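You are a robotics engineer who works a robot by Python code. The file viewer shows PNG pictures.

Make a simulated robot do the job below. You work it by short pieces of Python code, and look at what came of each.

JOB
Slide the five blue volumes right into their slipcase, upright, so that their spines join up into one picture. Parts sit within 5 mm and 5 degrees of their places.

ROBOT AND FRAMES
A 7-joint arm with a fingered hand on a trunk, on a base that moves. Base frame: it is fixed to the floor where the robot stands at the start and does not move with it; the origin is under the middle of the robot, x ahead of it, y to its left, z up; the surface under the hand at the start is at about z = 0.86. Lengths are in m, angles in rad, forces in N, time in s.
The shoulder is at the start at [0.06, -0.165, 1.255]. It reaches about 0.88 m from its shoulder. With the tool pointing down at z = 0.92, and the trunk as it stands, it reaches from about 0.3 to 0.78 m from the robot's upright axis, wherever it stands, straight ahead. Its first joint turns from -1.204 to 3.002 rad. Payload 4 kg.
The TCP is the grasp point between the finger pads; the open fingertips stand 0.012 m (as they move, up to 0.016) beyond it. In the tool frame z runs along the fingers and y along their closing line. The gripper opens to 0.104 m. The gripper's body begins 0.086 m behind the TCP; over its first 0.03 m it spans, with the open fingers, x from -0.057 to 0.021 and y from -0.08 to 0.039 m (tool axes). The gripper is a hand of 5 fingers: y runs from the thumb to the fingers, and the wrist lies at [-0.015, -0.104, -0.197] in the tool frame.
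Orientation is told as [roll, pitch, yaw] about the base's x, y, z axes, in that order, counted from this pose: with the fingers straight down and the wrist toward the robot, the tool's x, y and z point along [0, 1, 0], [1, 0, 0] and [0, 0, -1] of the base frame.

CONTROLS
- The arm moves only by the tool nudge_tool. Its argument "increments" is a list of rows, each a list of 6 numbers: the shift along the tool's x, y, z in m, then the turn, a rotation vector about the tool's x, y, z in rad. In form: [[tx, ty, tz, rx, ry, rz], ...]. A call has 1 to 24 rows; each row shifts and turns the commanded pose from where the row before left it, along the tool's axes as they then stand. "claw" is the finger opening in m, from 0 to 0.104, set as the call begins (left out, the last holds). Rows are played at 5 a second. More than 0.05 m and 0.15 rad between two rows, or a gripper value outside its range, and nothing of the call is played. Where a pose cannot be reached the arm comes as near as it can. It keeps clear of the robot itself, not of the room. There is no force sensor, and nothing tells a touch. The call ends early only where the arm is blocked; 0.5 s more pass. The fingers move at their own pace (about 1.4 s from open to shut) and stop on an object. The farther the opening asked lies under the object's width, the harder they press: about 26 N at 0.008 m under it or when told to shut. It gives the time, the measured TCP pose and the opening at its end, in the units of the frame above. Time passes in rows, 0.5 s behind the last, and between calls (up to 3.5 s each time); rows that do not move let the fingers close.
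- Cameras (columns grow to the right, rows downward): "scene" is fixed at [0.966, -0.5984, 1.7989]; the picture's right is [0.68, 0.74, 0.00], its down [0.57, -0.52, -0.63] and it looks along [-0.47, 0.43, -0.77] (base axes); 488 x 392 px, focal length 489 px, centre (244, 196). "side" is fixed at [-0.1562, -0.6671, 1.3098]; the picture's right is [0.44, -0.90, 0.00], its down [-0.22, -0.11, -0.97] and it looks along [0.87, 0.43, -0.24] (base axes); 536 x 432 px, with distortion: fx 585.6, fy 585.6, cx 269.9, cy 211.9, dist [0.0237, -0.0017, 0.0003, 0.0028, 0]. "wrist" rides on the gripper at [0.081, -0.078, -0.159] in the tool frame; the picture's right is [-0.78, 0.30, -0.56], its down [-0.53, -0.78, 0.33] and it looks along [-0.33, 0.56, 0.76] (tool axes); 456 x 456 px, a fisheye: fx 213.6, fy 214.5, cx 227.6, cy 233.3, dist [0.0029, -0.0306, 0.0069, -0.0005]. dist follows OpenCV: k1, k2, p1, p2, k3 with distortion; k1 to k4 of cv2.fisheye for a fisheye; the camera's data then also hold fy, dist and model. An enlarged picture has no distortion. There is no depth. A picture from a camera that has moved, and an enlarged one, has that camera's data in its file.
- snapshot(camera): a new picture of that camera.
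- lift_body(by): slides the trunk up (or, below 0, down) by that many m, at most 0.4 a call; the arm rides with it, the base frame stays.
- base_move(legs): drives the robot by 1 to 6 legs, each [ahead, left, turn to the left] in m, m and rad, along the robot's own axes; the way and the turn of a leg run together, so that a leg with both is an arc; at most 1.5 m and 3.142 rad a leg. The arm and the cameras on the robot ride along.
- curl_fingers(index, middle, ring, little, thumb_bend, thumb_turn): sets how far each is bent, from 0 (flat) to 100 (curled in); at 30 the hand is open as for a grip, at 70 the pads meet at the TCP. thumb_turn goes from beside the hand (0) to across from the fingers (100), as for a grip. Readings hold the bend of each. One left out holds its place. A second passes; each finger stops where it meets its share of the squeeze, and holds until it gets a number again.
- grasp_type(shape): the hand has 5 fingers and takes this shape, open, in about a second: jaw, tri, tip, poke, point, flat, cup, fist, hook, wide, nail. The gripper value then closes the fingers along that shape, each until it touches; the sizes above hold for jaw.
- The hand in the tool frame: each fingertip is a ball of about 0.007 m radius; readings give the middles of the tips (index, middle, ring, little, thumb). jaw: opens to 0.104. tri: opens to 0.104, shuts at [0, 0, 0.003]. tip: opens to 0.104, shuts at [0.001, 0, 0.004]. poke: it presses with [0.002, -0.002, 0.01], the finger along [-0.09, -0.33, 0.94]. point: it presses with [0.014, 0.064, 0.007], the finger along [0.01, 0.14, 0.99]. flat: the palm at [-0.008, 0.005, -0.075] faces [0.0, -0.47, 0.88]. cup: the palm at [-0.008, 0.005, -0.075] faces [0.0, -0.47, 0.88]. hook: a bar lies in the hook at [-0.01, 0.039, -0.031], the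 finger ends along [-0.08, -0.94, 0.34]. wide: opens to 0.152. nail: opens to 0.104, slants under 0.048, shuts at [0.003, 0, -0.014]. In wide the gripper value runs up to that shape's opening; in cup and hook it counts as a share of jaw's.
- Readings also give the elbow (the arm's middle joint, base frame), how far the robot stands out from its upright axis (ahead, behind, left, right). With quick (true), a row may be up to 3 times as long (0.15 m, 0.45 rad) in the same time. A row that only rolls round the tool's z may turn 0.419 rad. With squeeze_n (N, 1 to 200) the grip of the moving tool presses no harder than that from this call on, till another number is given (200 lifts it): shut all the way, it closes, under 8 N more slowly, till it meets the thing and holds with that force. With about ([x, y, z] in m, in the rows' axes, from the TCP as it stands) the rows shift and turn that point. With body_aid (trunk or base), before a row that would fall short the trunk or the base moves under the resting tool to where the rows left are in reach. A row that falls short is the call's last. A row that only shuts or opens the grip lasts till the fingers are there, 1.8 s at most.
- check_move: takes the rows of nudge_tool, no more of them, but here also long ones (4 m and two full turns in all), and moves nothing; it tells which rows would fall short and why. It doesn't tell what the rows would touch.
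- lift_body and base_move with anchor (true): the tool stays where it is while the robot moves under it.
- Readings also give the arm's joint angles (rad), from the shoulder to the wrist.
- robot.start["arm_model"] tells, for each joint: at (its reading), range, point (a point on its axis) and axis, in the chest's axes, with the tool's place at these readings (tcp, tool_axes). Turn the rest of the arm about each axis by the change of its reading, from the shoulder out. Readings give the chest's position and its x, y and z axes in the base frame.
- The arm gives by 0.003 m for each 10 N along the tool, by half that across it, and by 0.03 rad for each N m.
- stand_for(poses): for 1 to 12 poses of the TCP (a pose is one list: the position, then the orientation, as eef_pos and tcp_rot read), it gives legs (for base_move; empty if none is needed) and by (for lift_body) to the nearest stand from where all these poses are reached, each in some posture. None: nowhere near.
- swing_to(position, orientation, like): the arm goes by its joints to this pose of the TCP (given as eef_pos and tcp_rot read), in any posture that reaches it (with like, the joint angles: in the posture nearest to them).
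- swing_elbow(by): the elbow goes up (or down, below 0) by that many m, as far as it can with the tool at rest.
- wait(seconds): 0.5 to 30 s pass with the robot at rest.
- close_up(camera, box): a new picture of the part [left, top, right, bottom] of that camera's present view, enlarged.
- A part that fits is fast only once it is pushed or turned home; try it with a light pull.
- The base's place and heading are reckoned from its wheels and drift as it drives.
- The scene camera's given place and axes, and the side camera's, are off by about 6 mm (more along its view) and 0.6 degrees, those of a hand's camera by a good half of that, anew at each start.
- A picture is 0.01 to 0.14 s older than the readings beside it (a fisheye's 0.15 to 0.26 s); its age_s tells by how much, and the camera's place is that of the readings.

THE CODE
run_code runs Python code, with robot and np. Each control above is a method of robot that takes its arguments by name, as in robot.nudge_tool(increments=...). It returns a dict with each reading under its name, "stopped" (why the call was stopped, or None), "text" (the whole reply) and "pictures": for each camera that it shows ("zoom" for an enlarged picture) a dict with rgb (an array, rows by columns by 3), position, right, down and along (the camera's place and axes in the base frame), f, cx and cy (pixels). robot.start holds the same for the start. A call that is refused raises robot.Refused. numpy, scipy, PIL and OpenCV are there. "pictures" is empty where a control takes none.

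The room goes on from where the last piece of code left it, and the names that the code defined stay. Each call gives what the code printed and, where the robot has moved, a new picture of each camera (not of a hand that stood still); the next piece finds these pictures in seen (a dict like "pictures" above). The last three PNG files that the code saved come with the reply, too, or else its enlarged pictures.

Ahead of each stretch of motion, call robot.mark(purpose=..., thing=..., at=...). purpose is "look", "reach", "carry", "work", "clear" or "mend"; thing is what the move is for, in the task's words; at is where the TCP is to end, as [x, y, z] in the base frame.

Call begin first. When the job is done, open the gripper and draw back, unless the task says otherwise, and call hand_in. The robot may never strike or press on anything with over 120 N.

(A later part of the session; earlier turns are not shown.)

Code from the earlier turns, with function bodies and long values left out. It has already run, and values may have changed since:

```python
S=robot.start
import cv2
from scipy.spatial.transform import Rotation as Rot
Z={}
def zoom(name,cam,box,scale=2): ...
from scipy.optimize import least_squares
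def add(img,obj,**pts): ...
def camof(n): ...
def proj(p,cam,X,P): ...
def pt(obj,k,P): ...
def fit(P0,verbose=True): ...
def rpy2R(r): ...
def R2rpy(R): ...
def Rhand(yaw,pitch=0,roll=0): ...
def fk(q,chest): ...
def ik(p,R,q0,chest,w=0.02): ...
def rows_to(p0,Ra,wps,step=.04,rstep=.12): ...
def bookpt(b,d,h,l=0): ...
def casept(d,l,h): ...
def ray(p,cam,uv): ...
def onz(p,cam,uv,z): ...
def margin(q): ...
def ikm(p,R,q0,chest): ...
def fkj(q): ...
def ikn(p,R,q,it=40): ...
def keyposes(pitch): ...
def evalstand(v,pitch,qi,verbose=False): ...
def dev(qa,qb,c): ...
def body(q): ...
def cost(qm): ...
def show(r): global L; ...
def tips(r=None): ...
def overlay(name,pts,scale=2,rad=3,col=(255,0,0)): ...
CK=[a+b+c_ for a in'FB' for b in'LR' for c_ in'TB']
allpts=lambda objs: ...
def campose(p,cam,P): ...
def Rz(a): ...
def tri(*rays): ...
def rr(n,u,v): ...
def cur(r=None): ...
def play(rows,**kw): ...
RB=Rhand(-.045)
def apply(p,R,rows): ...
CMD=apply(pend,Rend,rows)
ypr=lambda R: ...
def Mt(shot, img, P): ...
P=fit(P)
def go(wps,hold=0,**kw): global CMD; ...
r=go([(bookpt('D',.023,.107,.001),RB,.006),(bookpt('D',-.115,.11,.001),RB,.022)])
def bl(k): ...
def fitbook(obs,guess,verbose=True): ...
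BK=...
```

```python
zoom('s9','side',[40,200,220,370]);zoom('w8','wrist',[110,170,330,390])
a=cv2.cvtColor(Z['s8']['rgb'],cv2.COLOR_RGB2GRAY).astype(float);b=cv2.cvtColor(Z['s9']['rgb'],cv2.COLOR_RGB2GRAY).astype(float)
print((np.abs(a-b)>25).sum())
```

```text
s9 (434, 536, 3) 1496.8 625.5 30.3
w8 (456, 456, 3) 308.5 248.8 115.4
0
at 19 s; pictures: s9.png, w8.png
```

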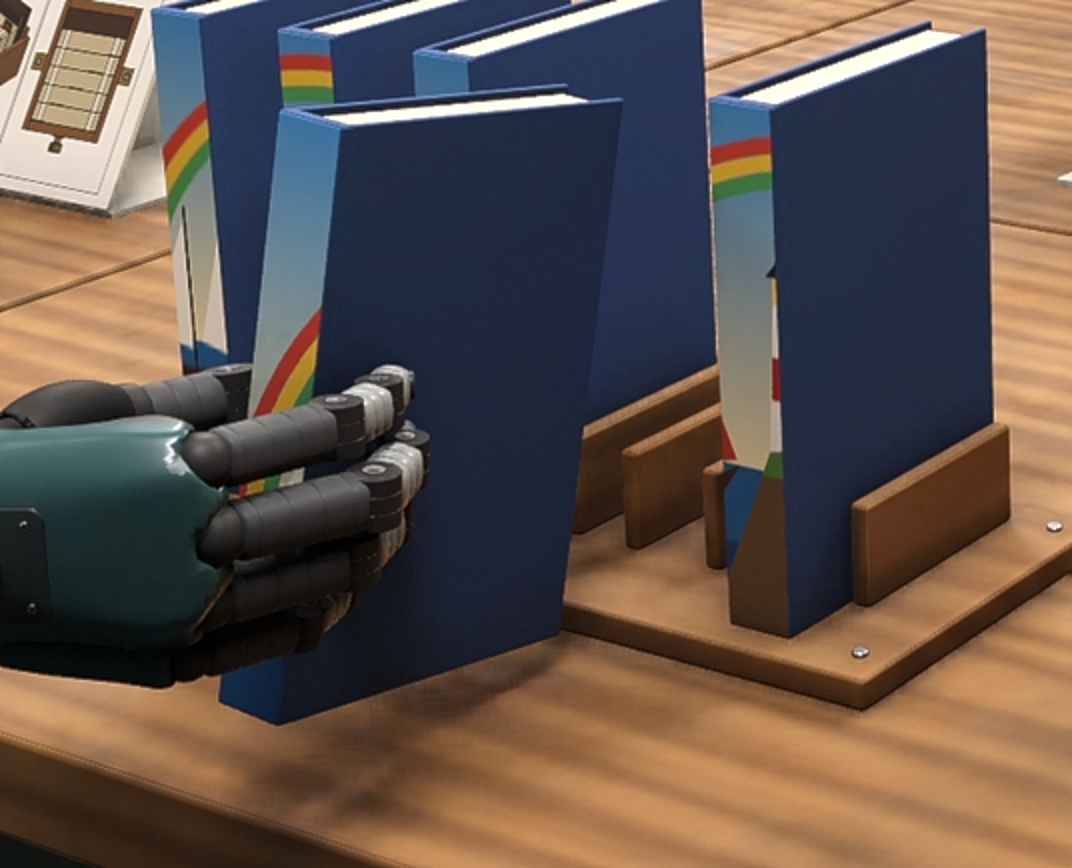

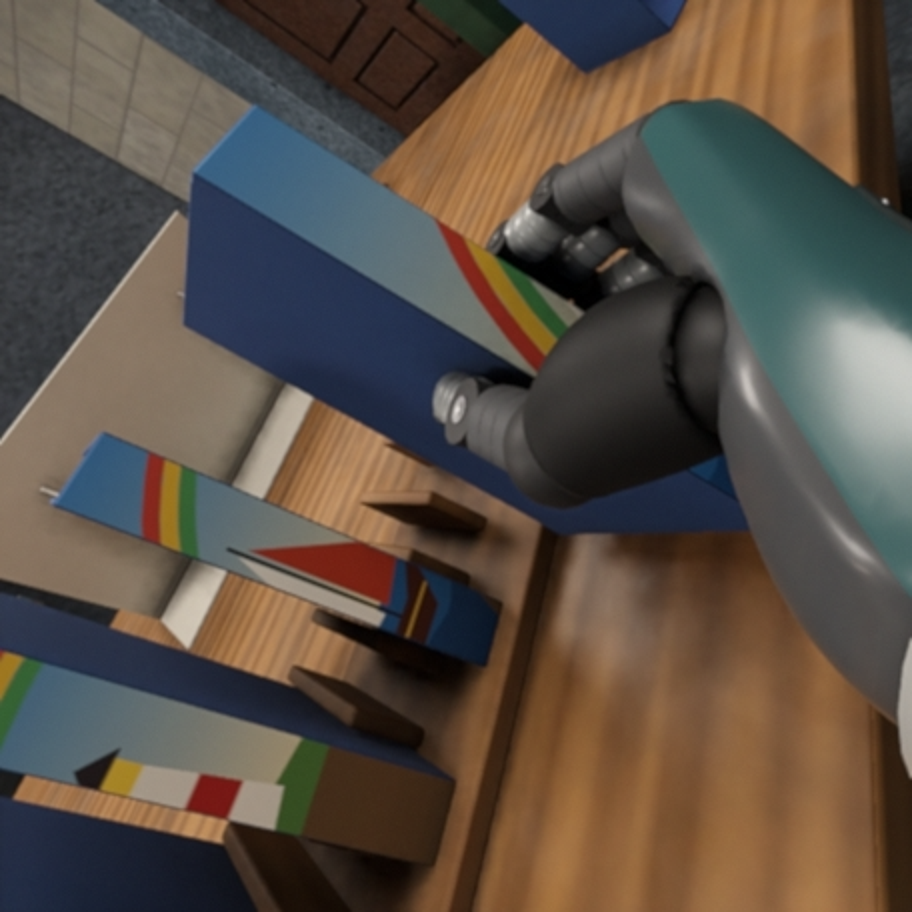

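```python
def caseframe(): return casept(0,0,0),Rz(P['case'][2])
def oncase(n,u,v,axis=0,val=0):
    o,R=caseframe();c_,d=rr(n,u,v);c_=R.T@(c_-o);d=R.T@d;return c_+d*(val-c_[axis])/d[axis]
for n,u,v in[('s5',47,502),('s5',58,492),('s5',582,764),('s5',594,766),('s5',590,782),('s4',87,282),('s4',77,280),('s4',649,460),('s4',661,461),('s4',661,450)]: print(n,u,v,oncase(n,u,v).round(4))
def handfor(BK,pos,R):
    # hand pose that brings the held book's frame to (pos,R)
    A=R@BK[1].T;return pos+A@(CMD[0]-BK[0]),A@CMD[1]
RC=Rz(P['case'][2])
tg=handfor(BK,casept(-.124-.014,.049,.004),RC);print(tg[0],ypr(tg[1]))
mid=handfor(BK,casept(-.124-.035,.11,.018),Rz(-.33))
fin=handfor(BK,casept(-.042,.051,.004),RC)
print(robot.check_move(increments=rows_to(*CMD,[mid,tg,fin],step=1,rstep=1))['text'])
c=np.array(L['chest position']);q=np.array(L['joint angles'])
for t in(mid,tg,fin):
    q,e=ikn(t[0]-c,t[1],q);print(q.round(2),[x.round(3) for x in body(q)])
```

```text
s5 47 502 [0.     0.0679 0.0001]
s5 58 492 [0.     0.065  0.0038]
s5 582 764 [ 0.     -0.0663  0.003 ]
s5 594 766 [ 0.     -0.0689  0.0039]
s5 590 782 [ 0.     -0.0683  0.0001]
s4 87 282 [0.     0.0654 0.1887]
s4 77 280 [0.     0.068  0.1884]
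s4 649 460 [ 0.     -0.066   0.1881]
s4 661 461 [ 0.     -0.0684  0.1886]
s4 661 450 [ 0.     -0.0682  0.1907]
[ 0.47021583 -0.40705585  0.96098314] [-0.37231396 -0.16431029 -0.07054912]
every row is in reach
fingertips at the last pose, as now bent (base frame): [[0.556, -0.459, 0.968], [0.557, -0.461, 0.951], [0.557, -0.461, 0.936], [0.548, -0.458, 0.918], [0.569, -0.427, 0.96]]
[-0.28  0.55  0.06  1.74  1.85  1.04  0.28] [array([ 0.474, -0.341,  0.975]), array([ 0.324, -0.184,  0.921]), array([ 0.339, -0.21 ,  1.023]), array([ 0.008, -0.186,  0.973])]
[-0.24  0.56  0.15  1.57  1.83  0.95  0.37] [array([ 0.47 , -0.407,  0.961]), array([ 0.33 , -0.242,  0.907]), array([ 0.343, -0.268,  1.009]), array([ 0.02 , -0.189,  0.973])]
[0.1  0.61 0.01 1.22 1.81 0.89 0.43] [array([ 0.56 , -0.442,  0.961]), array([ 0.419, -0.276,  0.907]), array([ 0.433, -0.302,  1.009]), array([ 0.117, -0.201,  0.981])]
at 19 s; pictures: scene, wrist, side
```

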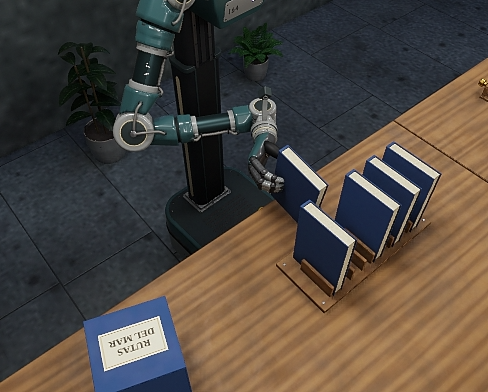

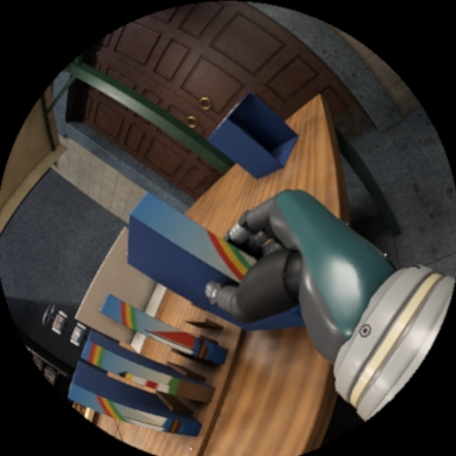

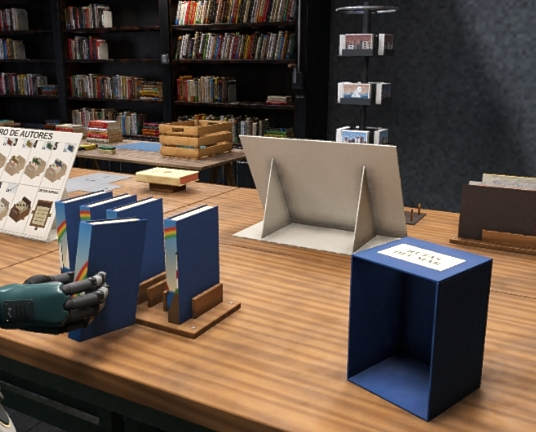

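```python
import os
print(sorted(os.listdir('.')))
zoom('c8','scene',[190,75,310,190]);zoom('s10','side',[0,250,130,432])
print('table edge',[onz(S['pictures']['scene'],'scene',uv,.861).round(3) for uv in[(0,379),(240,224),(487,59)]])
```

```text
['.link', '.mark', '.new', '.shown', 'c1.png', 'c2.png', 'c3.png', 'c4.png', 'c5.png', 'c6.png', 'c7.png', 'now.json', 'pics', 'printed.txt', 's1.png', 's2.png', 's3.png', 's4.png', 's5.png', 's6.png', 's7.png', 's8.png', 's9.png', 'w1.png', 'w2.png', 'w3.png', 'w4.png', 'w5.png', 'w6.png', 'w7.png', 'w8.png']
c8 (392, 488, 3) 1666.3 223.5 412.5
s10 (434, 536, 3) 1401.3 655.1 -91.0
table edge [array([ 0.414, -0.723,  0.861]), array([ 0.451, -0.144,  0.861]), array([0.501, 0.894, 0.861])]
at 19 s; pictures: c8.png, s10.png
```

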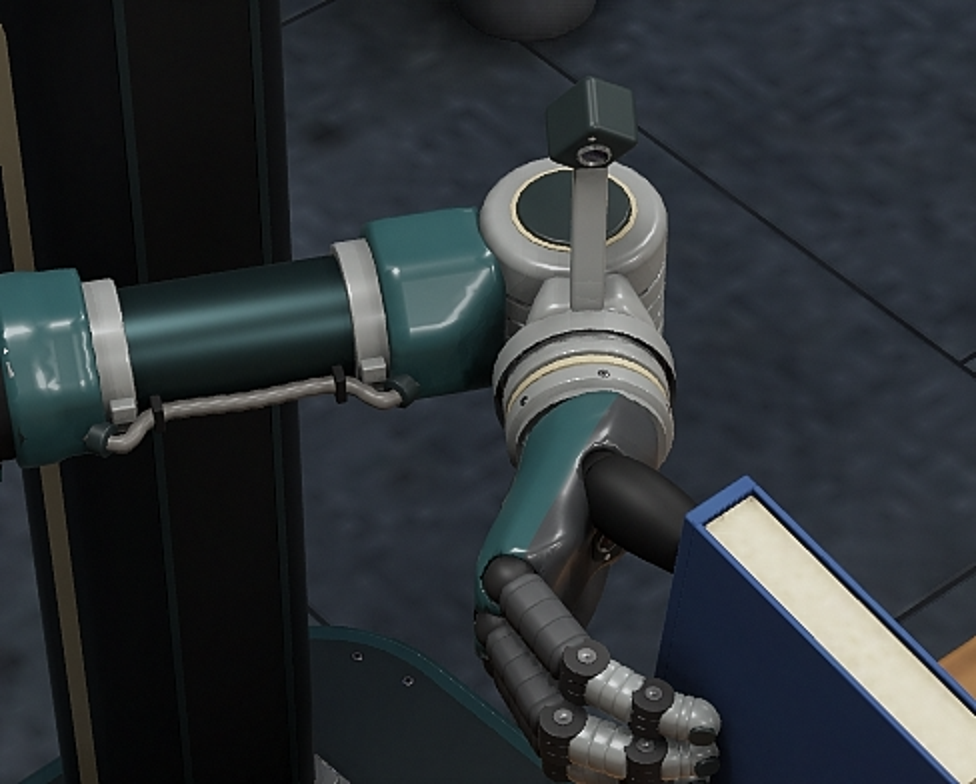

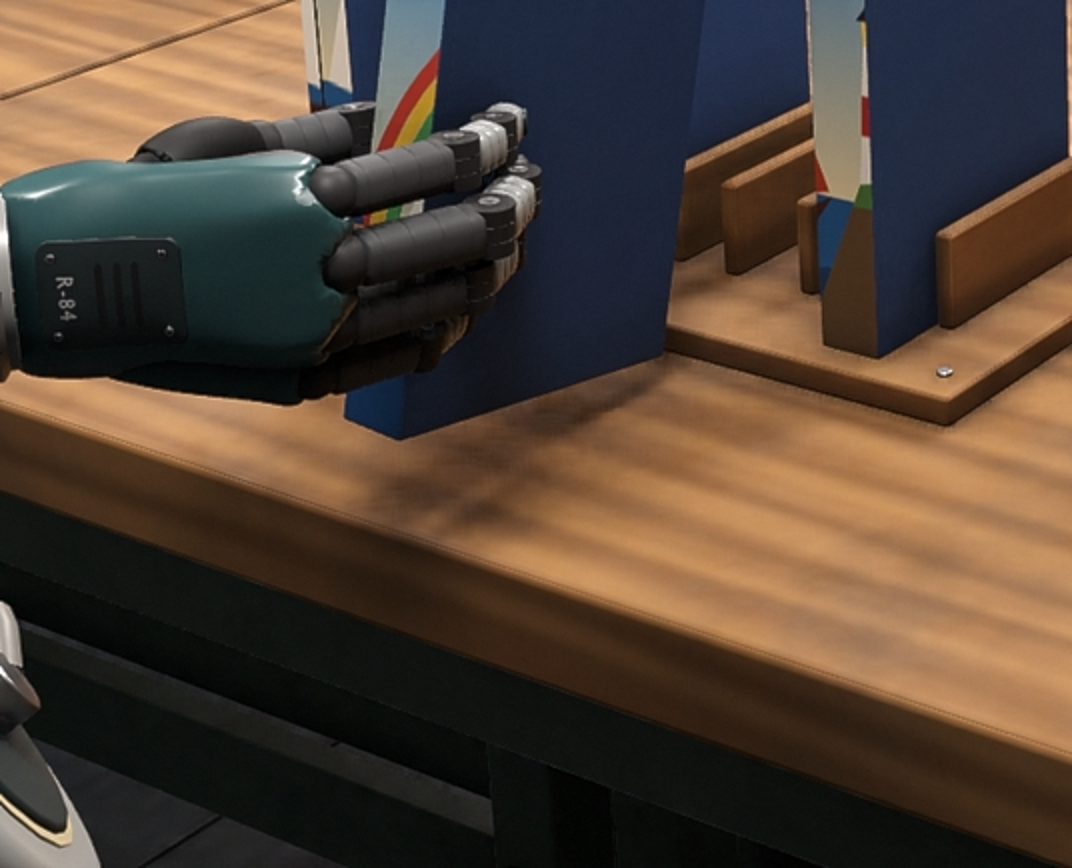

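```python
q=np.array(L['joint angles']);a,B,pts,J=fkj(q);w=CMD[0]+CMD[1]@[-.015,-.104,-.197];ax=J[3:,5];ax=ax*np.sign(ax[2])
print(w,pts[5]+c,ax)
for h in(0,.03,.04,.05,.06): print(h,(proj(Z['c8'],'scene',w+ax*h,P)*2).round(0))
robot.mark(purpose='carry',thing='first volume (rainbow foot)',at=fin[0].tolist())
def ease(p0,p1,R0_,R1_,fr):
    rv=Rot.from_matrix(R0_.T@R1_).as_rotvec()
    return [(p0+(p1-p0)*f,R0_@Rot.from_rotvec(rv*f).as_matrix(),.049) for f in fr]
def curve(keys,n):
    # smooth path through the key poses, eased at both ends
    from scipy.interpolate import PchipInterpolator as PI
    ps=np.array([k[0] for k in keys]);rv=np.array([Rot.from_matrix(keys[0][1].T@k[1]).as_rotvec() for k in keys])
    s=np.r_[0,np.cumsum(np.linalg.norm(np.diff(ps,axis=0),axis=1)+.1*np.linalg.norm(np.diff(rv,axis=0),axis=1))];s/=s[-1]
    f=PI(s,np.c_[ps,rv]);u=np.arange(1,n+1)/n
    v=np.minimum(1,np.minimum((np.arange(n)+.7)/3,(n-np.arange(n)-.4)/3));u=np.cumsum(v)/v.sum()
    return [(x[:3],keys[0][1]@Rot.from_rotvec(x[3:]).as_matrix(),.0499) for x in f(u)]
wp=curve([CMD,mid,tg],15)
Ain=(CMD[1].T@(BK[0]-CMD[0]),CMD[1].T@BK[1])
for p_,R_,_ in wp:
    cs=np.array([p_+R_@(Ain[0]+Ain[1]@bl(k)) for k in CK]);o,Rc=caseframe();cc=(cs-o)@Rc
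    print(p_.round(3),'maxx',cs[:,0].max().round(3),'minz',cs[:,2].min().round(3),'case depth',cc[:,0].max().round(3),cc[:,1].min().round(3))
```

```text
[0.30215565 0.06949749 0.96841684] [0.30006087 0.07067973 0.97171276] [-0.01095066 -0.01688603  0.99979745]
0 [573. 293.]
0.03 [574. 230.]
0.04 [574. 209.]
0.05 [575. 187.]
0.06 [575. 166.]
[ 0.494 -0.05   0.983] maxx 0.605 minz 0.873 case depth -0.116 0.367
[ 0.493 -0.067  0.983] maxx 0.602 minz 0.874 case depth -0.111 0.352
[ 0.491 -0.094  0.983] maxx 0.599 minz 0.876 case depth -0.104 0.327
[ 0.489 -0.123  0.983] maxx 0.595 minz 0.878 case depth -0.097 0.299
[ 0.487 -0.153  0.982] maxx 0.591 minz 0.88 case depth -0.089 0.272
[ 0.485 -0.182  0.982] maxx 0.588 minz 0.881 case depth -0.081 0.244
[ 0.483 -0.212  0.981] maxx 0.584 minz 0.881 case depth -0.073 0.217
[ 0.481 -0.242  0.98 ] maxx 0.581 minz 0.882 case depth -0.064 0.19
[ 0.479 -0.271  0.979] maxx 0.578 minz 0.882 case depth -0.056 0.162
[ 0.477 -0.301  0.977] maxx 0.575 minz 0.881 case depth -0.047 0.135
[ 0.475 -0.33   0.976] maxx 0.572 minz 0.88 case depth -0.038 0.108
[ 0.473 -0.36   0.973] maxx 0.569 minz 0.877 case depth -0.029 0.08
[ 0.472 -0.385  0.967] maxx 0.567 minz 0.871 case depth -0.021 0.057
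[ 0.471 -0.401  0.962] maxx 0.566 minz 0.867 case depth -0.016 0.042
[ 0.47  -0.407  0.961] maxx 0.565 minz 0.865 case depth -0.014 0.037
at 19 s; pictures: none, as the robot has not moved
```

```python
k1=(np.array([.476,-.11,.984]),CMD[1]@Rot.from_rotvec(Rot.from_matrix(CMD[1].T@mid[1]).as_rotvec()*.3).as_matrix())
mid=(mid[0]+[-.006,0,0],mid[1])
r=go(curve([CMD,k1,mid,tg],15));print(r['fingertips'])
zoom('s11','side',[250,235,440,432]);zoom('c9','scene',[30,215,210,392])
```

```text
stop None t 21.9 pos [ 0.471  -0.4083  0.9601] gap 0.0192 q [-0.04  1.13 -0.65  1.58  2.32  1.5   0.68] elbow [0.0826, -0.3076, 1.0969] base [0.0109, 0.1577, -0.001] chest [0.0121, 0.1535, 1.2554]
   ypr [-0.3708 -0.1708 -0.067 ] bend [62.0, 62.0, 63.0, 65.0, 62.0, 100.0]
   cmd [ 0.4702 -0.4071  0.961 ] [-0.3723 -0.1643 -0.0705]
[[0.006, 0.018, 0.0043], [-0.011, 0.0181, 0.0041], [-0.0283, 0.0172, 0.0006], [-0.0437, 0.016, -0.0119], [-0.0013, -0.0167, 0.003]]
s11 (434, 536, 3) 1293.7 103.0 -50.9
c9 (392, 488, 3) 1082.6 518.6 -42.1
at 22 s; pictures: scene, wrist, side, s11.png, c9.png
```

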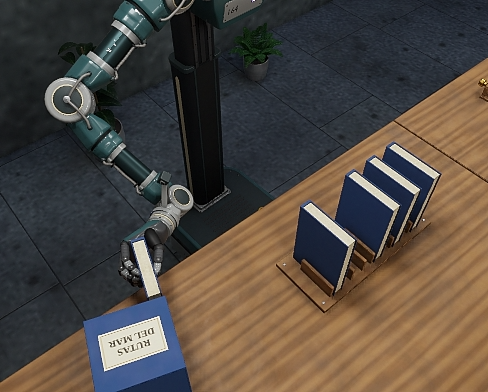

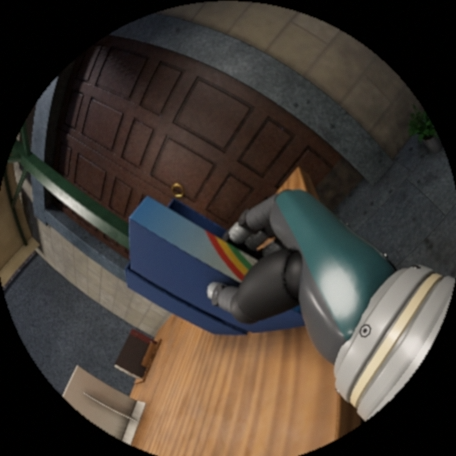

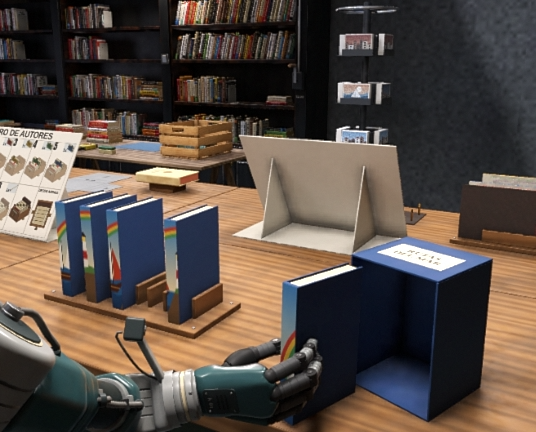

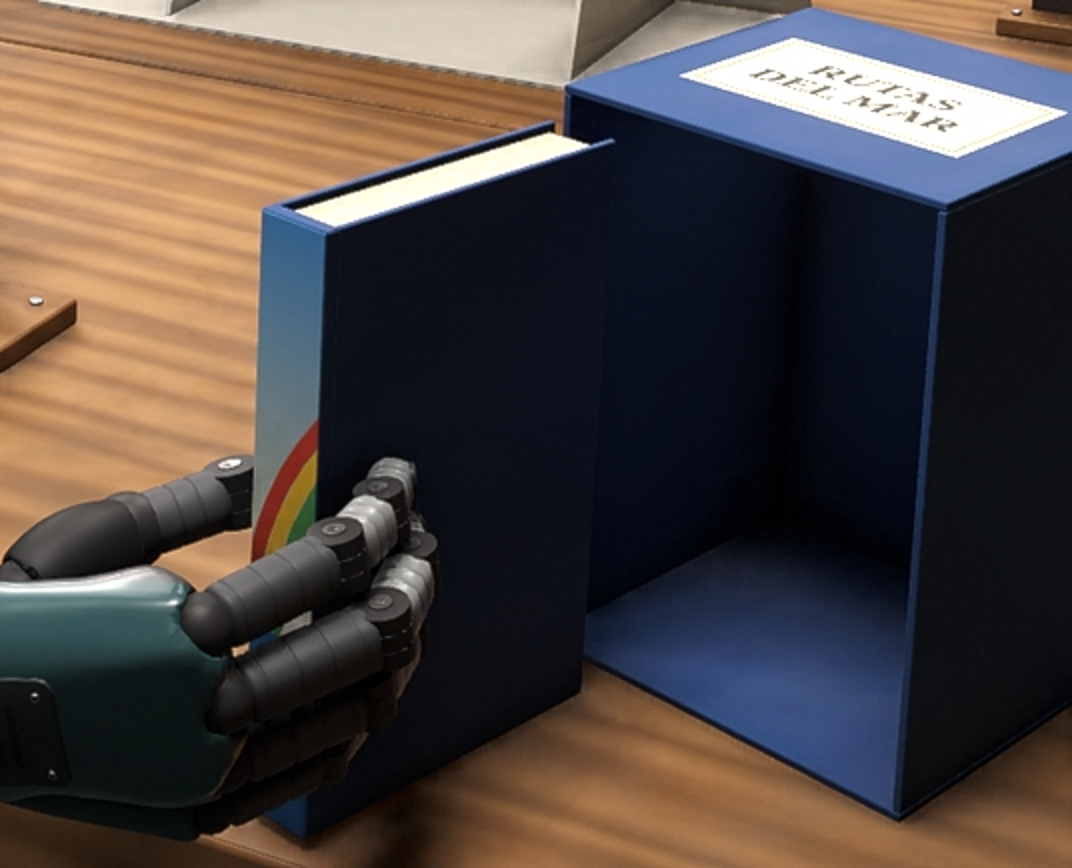

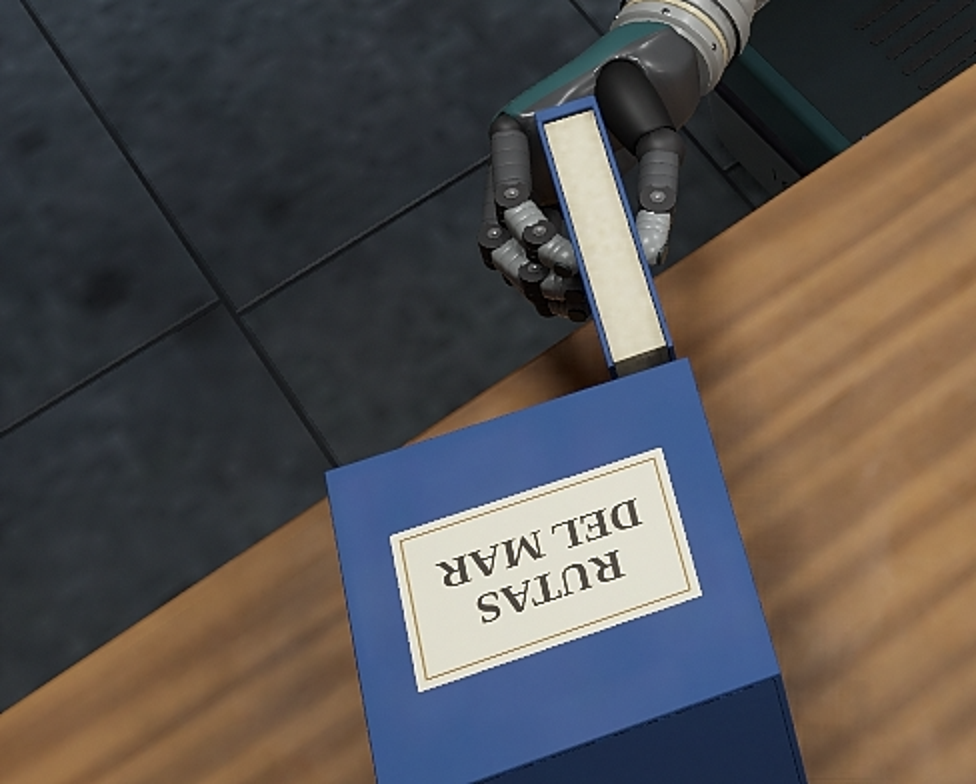

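```python
def incase(BK):
    o,Rc=caseframe()
    print(' ypr in case',Rot.from_matrix(Rc.T@BK[1]).as_euler('ZYX').round(4))
    for k in CK: print(' ',k,(1000*Rc.T@(BK[0]+BK[1]@bl(k)-o)).round(1))
G=[.45,-.4,.865,-.39,0,0]
BK=fitbook({'s11':dict(FLT=(262,209),FRT=(328,234),BLT=(553,122),BRT=(614,140),BRB=(579,692),FRB=(305,842)),'c9':dict(FRT=(536,112),FLT=(595,95),BRT=(611,367),BLT=(672,347))},G);incase(BK)
for n,k,uv in[('s11','FLT',(565,85)),('s11','FRT',(945,201)),('s11','FRB',(900,821)),('c9','FLT',(689,357)),('c9','FRT',(326,473))]: print(n,k,proj(Z[n],camof(n),pt('case',k,P),P)*2-uv)
zoom('w9','wrist',[110,185,290,365]);zoom('s12','side',[320,235,400,315])
```

```text
book [ 0.4453 -0.3975  0.8638 -0.3679  0.0259 -0.0001] rms 1.41 max 2.7
 tcp in book [0.0241 0.     0.0978] rel ypr [0.018  0.1894 0.0724]
 ypr in case [ 0.0217  0.0259 -0.0001]
  FLT [-134.5   61.5  185.8]
  FLB [-139.3   61.4    2.5]
  FRT [-134.    36.9  185.8]
  FRB [-138.7   36.8    2.5]
  BLT [-10.9  64.2 182.6]
  BLB [-15.7  64.1  -0.7]
  BRT [-10.4  39.6 182.6]
  BRB [-15.1  39.4  -0.7]
s11 FLT [ 0.04941207 -0.25159003]
s11 FRT [1.81447368 1.59416703]
s11 FRB [-1.0486843   0.77684986]
c9 FLT [-2.1694042  -0.18913291]
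c9 FRT [-1.08374612 -0.86976245]
w9 (456, 456, 3) 420.6 308.8 109.5
s12 (434, 536, 3) 3181.5 -220.2 -125.4
at 22 s; pictures: w9.png, s12.png
```

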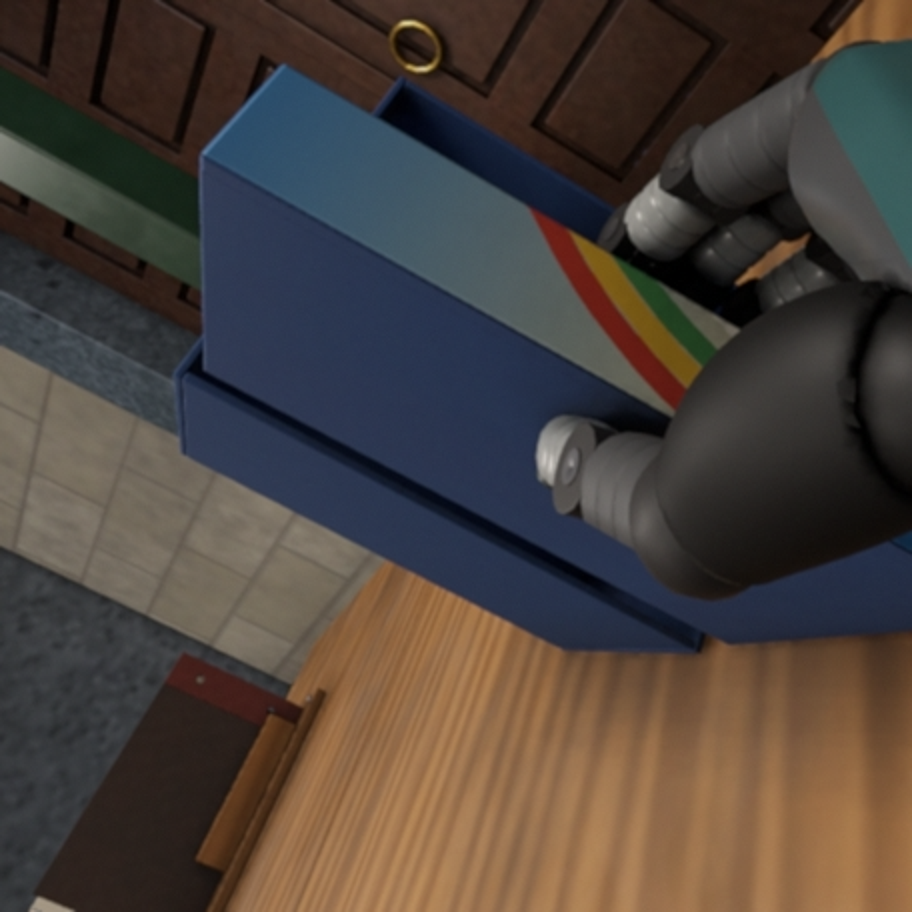

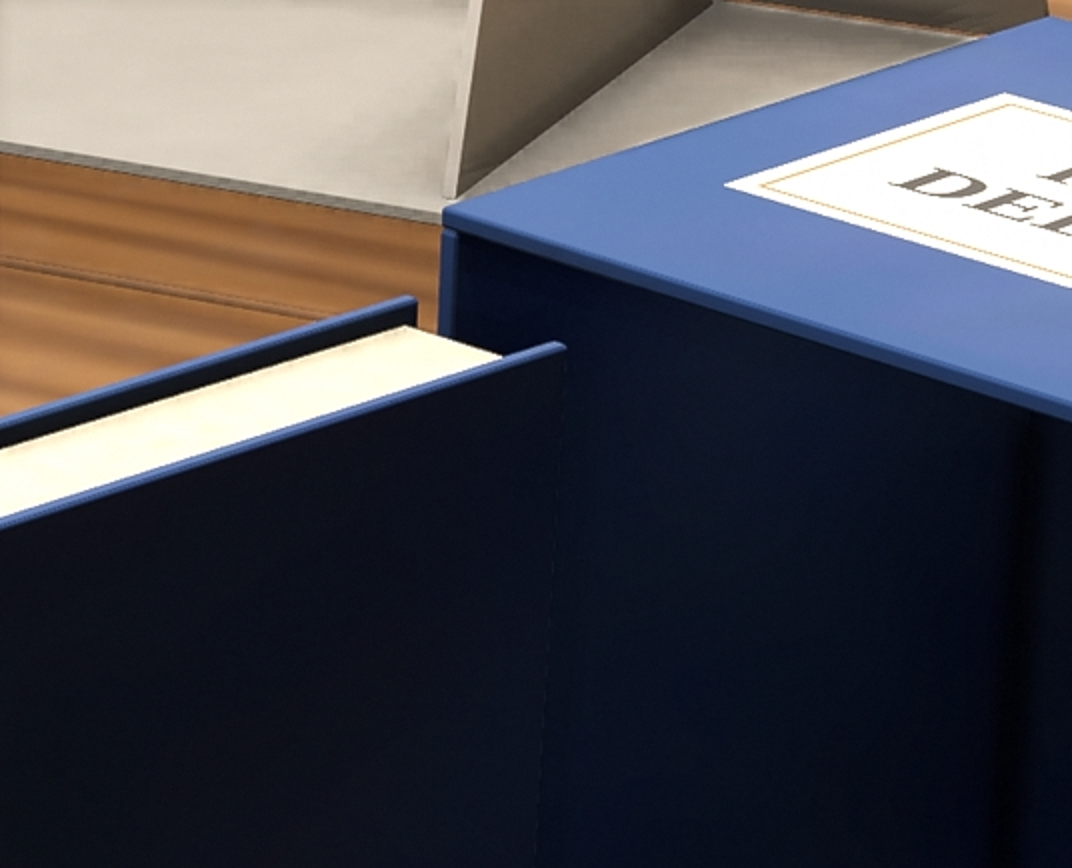

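```python
def Rcase(yaw=0,pitch=0,roll=0): return Rz(P['case'][2])@Rot.from_euler('ZYX',[yaw,pitch,roll]).as_matrix()
tg=handfor(BK,casept(-.1236-.004,.0508,.0035),Rcase(.006,-.012,0))
r=go(ease(CMD[0],tg[0],CMD[1],tg[1],[.25,.65,1]))
zoom('s13','side',[260,235,440,432]);zoom('c10','scene',[75,225,195,345])
```

```text
stop None t 23.1 pos [ 0.4768 -0.4096  0.9623] gap 0.0191 q [ 0.01  1.1  -0.67  1.55  2.31  1.52  0.69] elbow [0.0886, -0.3009, 1.0918] base [0.0109, 0.1577, -0.001] chest [0.0119, 0.1543, 1.2541]
   ypr [-0.3913 -0.1988 -0.0653] bend [62.0, 62.0, 63.0, 65.0, 62.0, 100.0]
   cmd [ 0.4778 -0.4088  0.9629] [-0.3881 -0.2022 -0.0702]
s13 (434, 536, 3) 1294.3 91.9 -50.9
c10 (392, 488, 3) 1596.9 600.1 -94.7
at 23 s; pictures: scene, wrist, side, s13.png, c10.png
```

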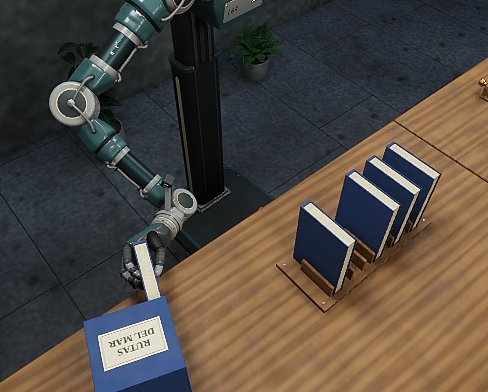

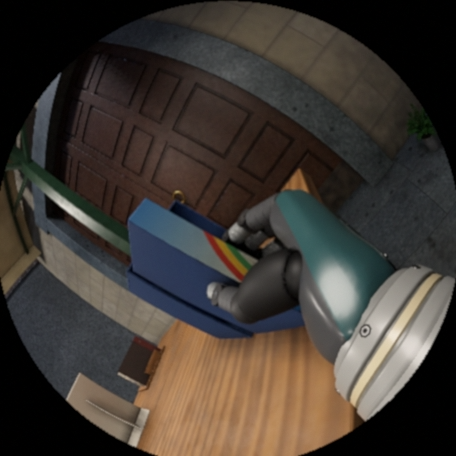

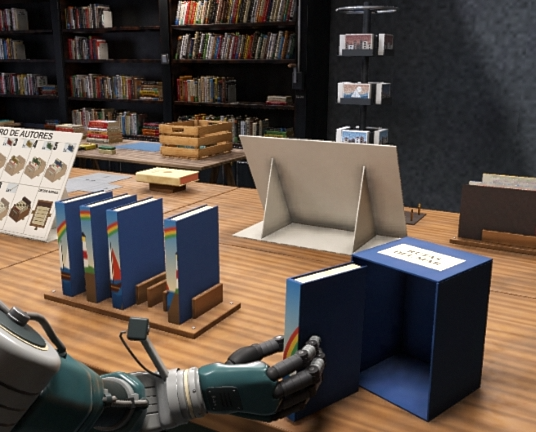

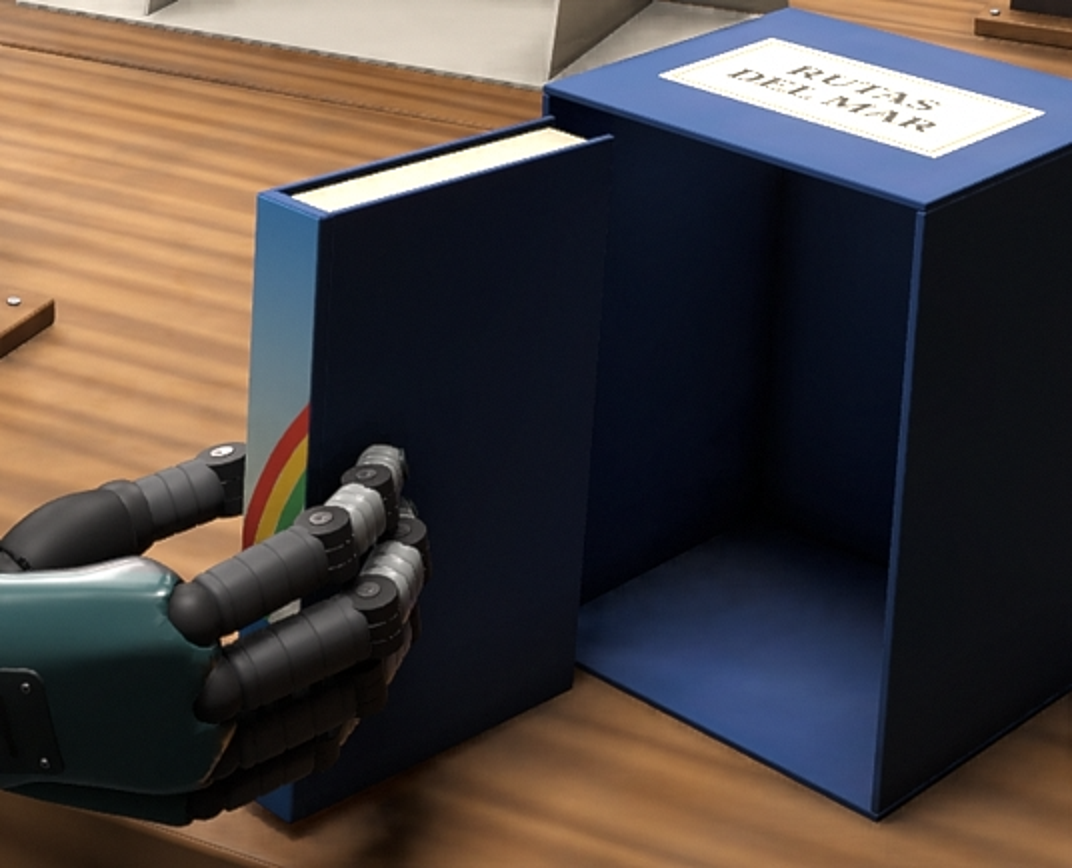

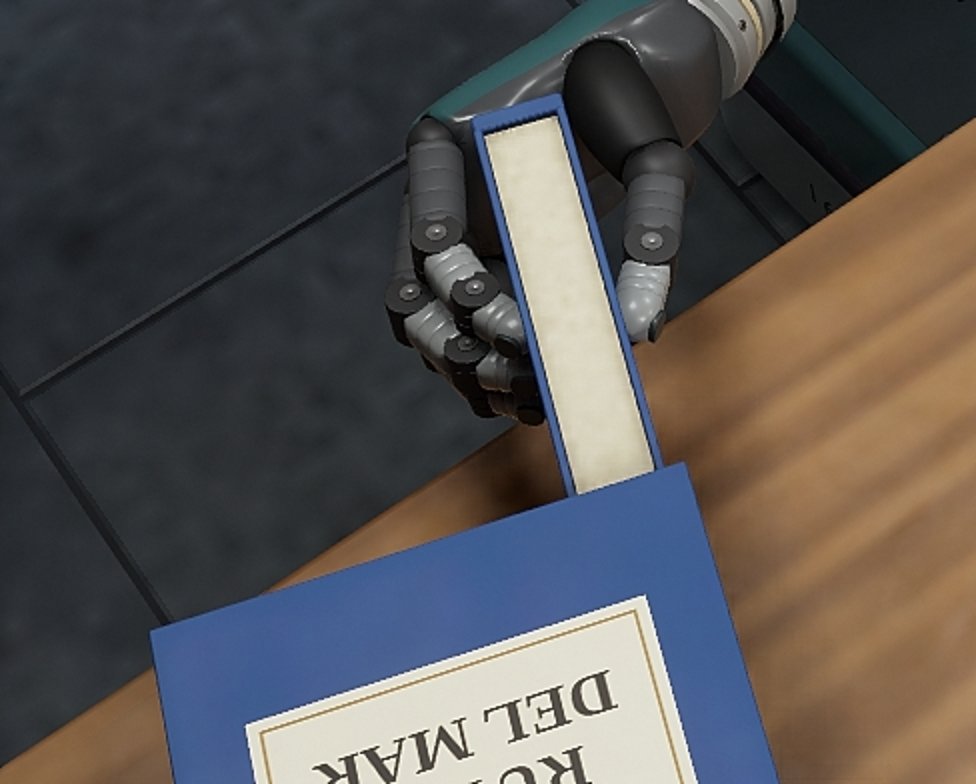

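```python
BK=fitbook({'s13':dict(FLT=(258,193),FRT=(323,218),BLT=(553,118),BRT=(612,136),BRB=(572,686),FRB=(290,823)),'c10':dict(FRT=(473,118),FLT=(559,93))},G);incase(BK)
print([oncase('c10',u,v,2,.183).round(4) for u,v in[(568,498),(663,469)]])
```

```text
book [ 0.4519 -0.3971  0.8658 -0.3998  0.0391  0.0021] rms 1.6 max 4.4
 tcp in book [ 0.0246 -0.0005  0.0981] rel ypr [0.0053 0.2415 0.072 ]
 ypr in case [-0.0101  0.0391  0.0021]
  FLT [-125.8   63.8  187.8]
  FLB [-132.9   64.2    4.5]
  FRT [-126.    39.1  187.7]
  FRB [-133.2   39.6    4.5]
  BLT [ -2.2  62.5 183. ]
  BLB [-9.4 63.  -0.3]
  BRT [ -2.5  37.9 182.9]
  BRB [-9.7 38.3 -0.4]
[array([-0.0046,  0.0376,  0.183 ]), array([-0.0042,  0.0628,  0.183 ])]
at 23 s; pictures: none, as the robot has not moved
```

```python
robot.mark(purpose='mend',thing='first volume (rainbow foot): deeper grip',at=casept(-.133+.045,.051,.098).tolist())
stand=(casept(-.1330,.0515,0),Rcase(-.008,0,0))
tg=handfor(BK,stand[0]+[0,0,-.0003],stand[1])
r=go(ease(CMD[0],tg[0],CMD[1],tg[1],[.5,1]))
r=go([],hold=1,claw=.045)
Rg=Rhand(P['case'][2]-.008);pg=stand[0]+stand[1]@[.045,0,.098]
r=go(ease(CMD[0],pg,CMD[1],Rg,[.2,.5,.8,1]))
zoom('s14','side',[260,235,440,432]);zoom('c11','scene',[75,225,195,345])
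```

```text
stop None t 23.9 pos [ 0.4741 -0.4062  0.9594] gap 0.0191 q [ 0.02  1.08 -0.68  1.51  2.26  1.54  0.72] elbow [0.0883, -0.3008, 1.0823] base [0.0109, 0.1577, -0.001] chest [0.012, 0.1543, 1.2541]
   ypr [-0.3895 -0.2366 -0.071 ] bend [62.0, 62.0, 63.0, 65.0, 62.0, 100.0]
   cmd [ 0.4743 -0.4075  0.9592] [-0.3854 -0.2413 -0.0728]
stop None t 25.3 pos [ 0.4754 -0.4081  0.9595] gap 0.0455 q [ 0.02  1.08 -0.68  1.51  2.26  1.54  0.72] elbow [0.0883, -0.3008, 1.0823] base [0.0109, 0.1577, -0.001] chest [0.0121, 0.1536, 1.2542]
   ypr [-0.3914 -0.2386 -0.071 ] bend [53.0, 53.0, 52.0, 53.0, 52.0, 100.0]
   cmd [ 0.4743 -0.4075  0.9592] [-0.3854 -0.2413 -0.0728]
stop None t 26.5 pos [ 0.4932 -0.4132  0.958 ] gap 0.0457 q [ 0.01  1.18 -0.62  1.65  2.54  1.42  0.53] elbow [0.0898, -0.3171, 1.1152] base [0.0109, 0.1577, -0.001] chest [0.0122, 0.1535, 1.2542]
   ypr [-0.3962  0.0008  0.001 ] bend [53.0, 53.0, 52.0, 53.0, 51.0, 100.0]
   cmd [ 0.4933 -0.4149  0.9593] [-0.3977  0.      0.    ]
s14 (434, 536, 3) 1294.3 91.9 -50.9
c11 (392, 488, 3) 1596.9 600.1 -94.7
at 27 s; pictures: scene, wrist, side, s14.png, c11.png
```

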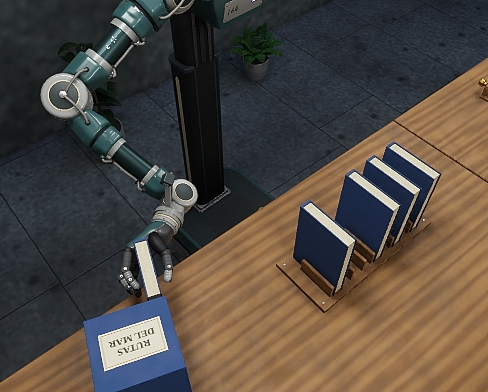

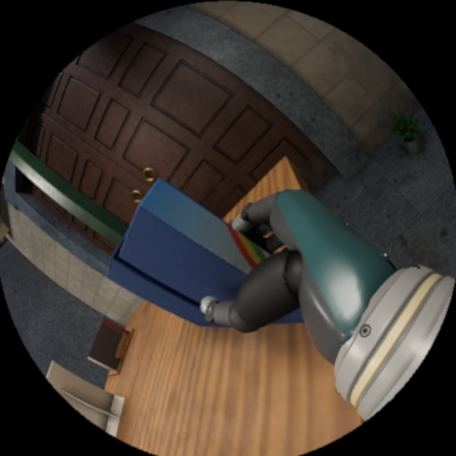

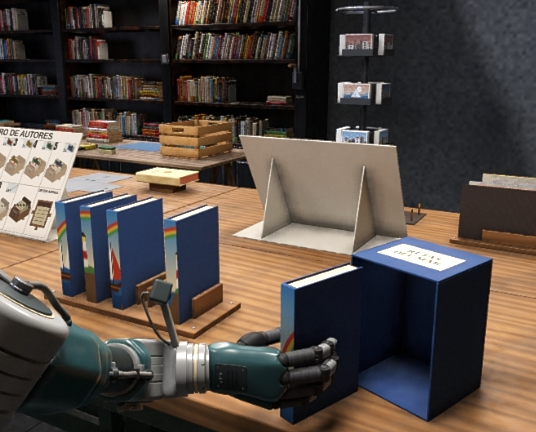

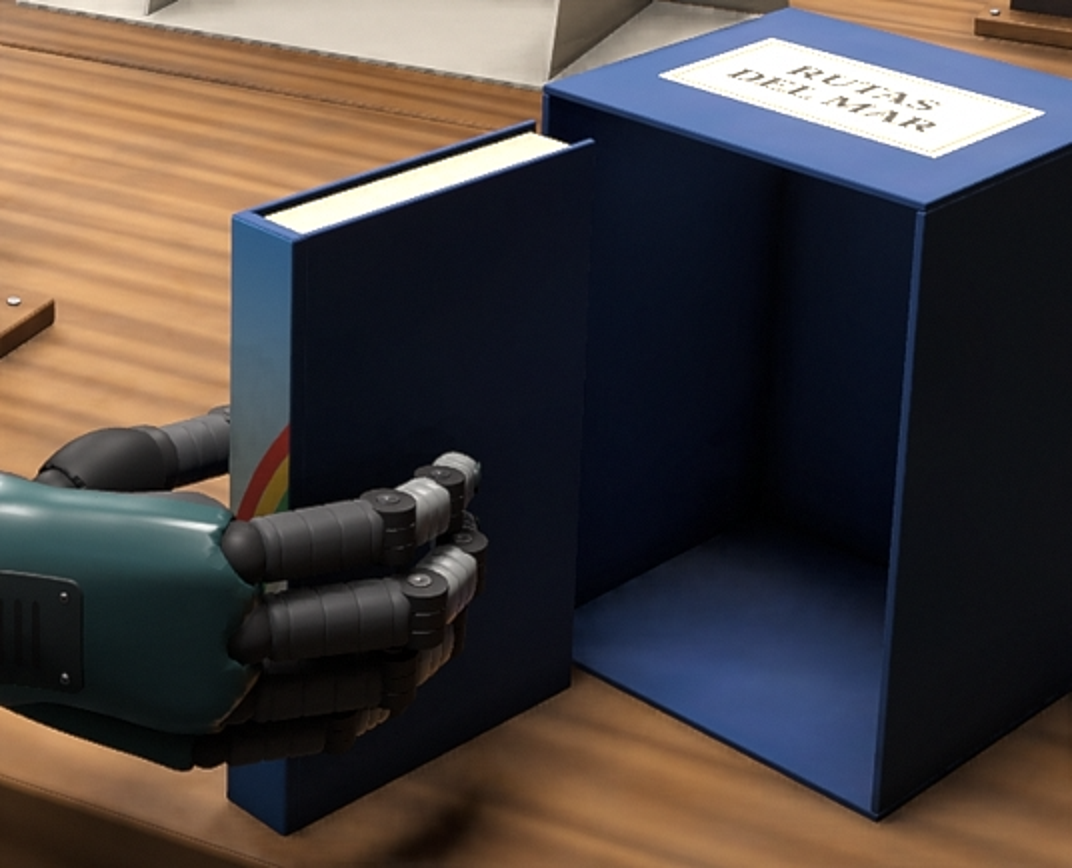

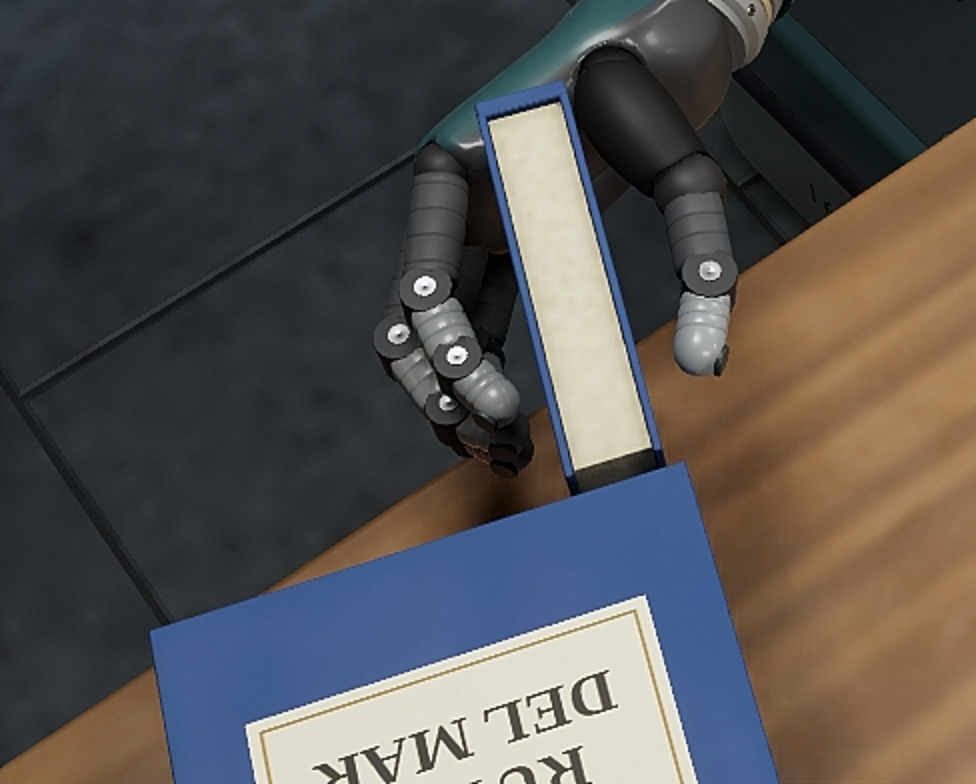

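```python
BK=fitbook({'s14':dict(FLT=(232,215),FRT=(296,240),BLT=(533,121),BRT=(593,140),BRB=(570,686),FRB=(286,836),FLB=(227,799)),'c11':dict(FRT=(475,105),FLT=(563,81),BRT=(567,477),BLT=(661,447))},G);incase(BK)
r=go([],hold=3,claw=0.0);print(r['fingertips'])
robot.mark(purpose='carry',thing='first volume (rainbow foot)',at=casept(-.015,.052,.102).tolist())
pg=CMD[0]+Rcase()@[.003,-.0005,.0052]
r=go(ease(CMD[0],pg,CMD[1],Rhand(P['case'][2],-.006,-.06),[.4,.8,1]));print(r['fingertips'])
zoom('s15','side',[260,235,440,432]);zoom('c12','scene',[75,225,195,345])
```

```text
book [ 0.4521 -0.3957  0.8608 -0.4056 -0.0029  0.0005] rms 1.15 max 3.6
 tcp in book [ 0.0457 -0.0014  0.0984] rel ypr [-0.0079 -0.0029  0.0005]
 ypr in case [-0.0159 -0.0029  0.0005]
  FLT [-133.7   65.5  182.8]
  FLB [-133.2   65.6   -0.6]
  FRT [-134.1   40.9  182.8]
  FRB [-133.6   41.    -0.6]
  BLT [-10.1  63.6 183.2]
  BLB [-9.6 63.6 -0.2]
  BRT [-10.5  38.9 183.2]
  BRB [-10.   39.   -0.2]
stop None t 28.5 pos [ 0.4929 -0.4134  0.9577] gap 0.0172 q [ 0.01  1.18 -0.62  1.65  2.54  1.42  0.52] elbow [0.0898, -0.3171, 1.1152] base [0.0109, 0.1577, -0.001] chest [0.0123, 0.1531, 1.2542]
   ypr [-0.3962  0.0018 -0.004 ] bend [64.0, 64.0, 64.0, 66.0, 60.0, 100.0]
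   cmd [ 0.4933 -0.4149  0.9593] [-0.3977  0.      0.    ]
[[0.0063, 0.0147, 0.0033], [-0.0121, 0.0168, 0.0037], [-0.0269, 0.0157, 0.0002], [-0.0435, 0.0152, -0.0119], [0.0012, -0.0205, 0.0028]]
stop None t 29.6 pos [ 0.495  -0.4172  0.964 ] gap 0.0172 q [ 0.02  1.18 -0.64  1.64  2.5   1.43  0.5 ] elbow [0.0898, -0.3171, 1.1152] base [0.0109, 0.1578, -0.001] chest [0.0119, 0.1551, 1.2537]
   ypr [-0.39   -0.0042 -0.06  ] bend [63.0, 64.0, 64.0, 67.0, 60.0, 100.0]
   cmd [ 0.4959 -0.4165  0.9645] [-0.3897 -0.006  -0.06  ]
[[0.0048, 0.0153, 0.0042], [-0.0121, 0.0168, 0.0037], [-0.0282, 0.0153, 0.0001], [-0.0438, 0.0144, -0.0132], [0.0013, -0.0185, 0.0032]]
s15 (434, 536, 3) 1294.3 91.9 -50.9
c12 (392, 488, 3) 1596.9 600.1 -94.7
at 30 s; pictures: scene, wrist, side, s15.png, c12.png
```

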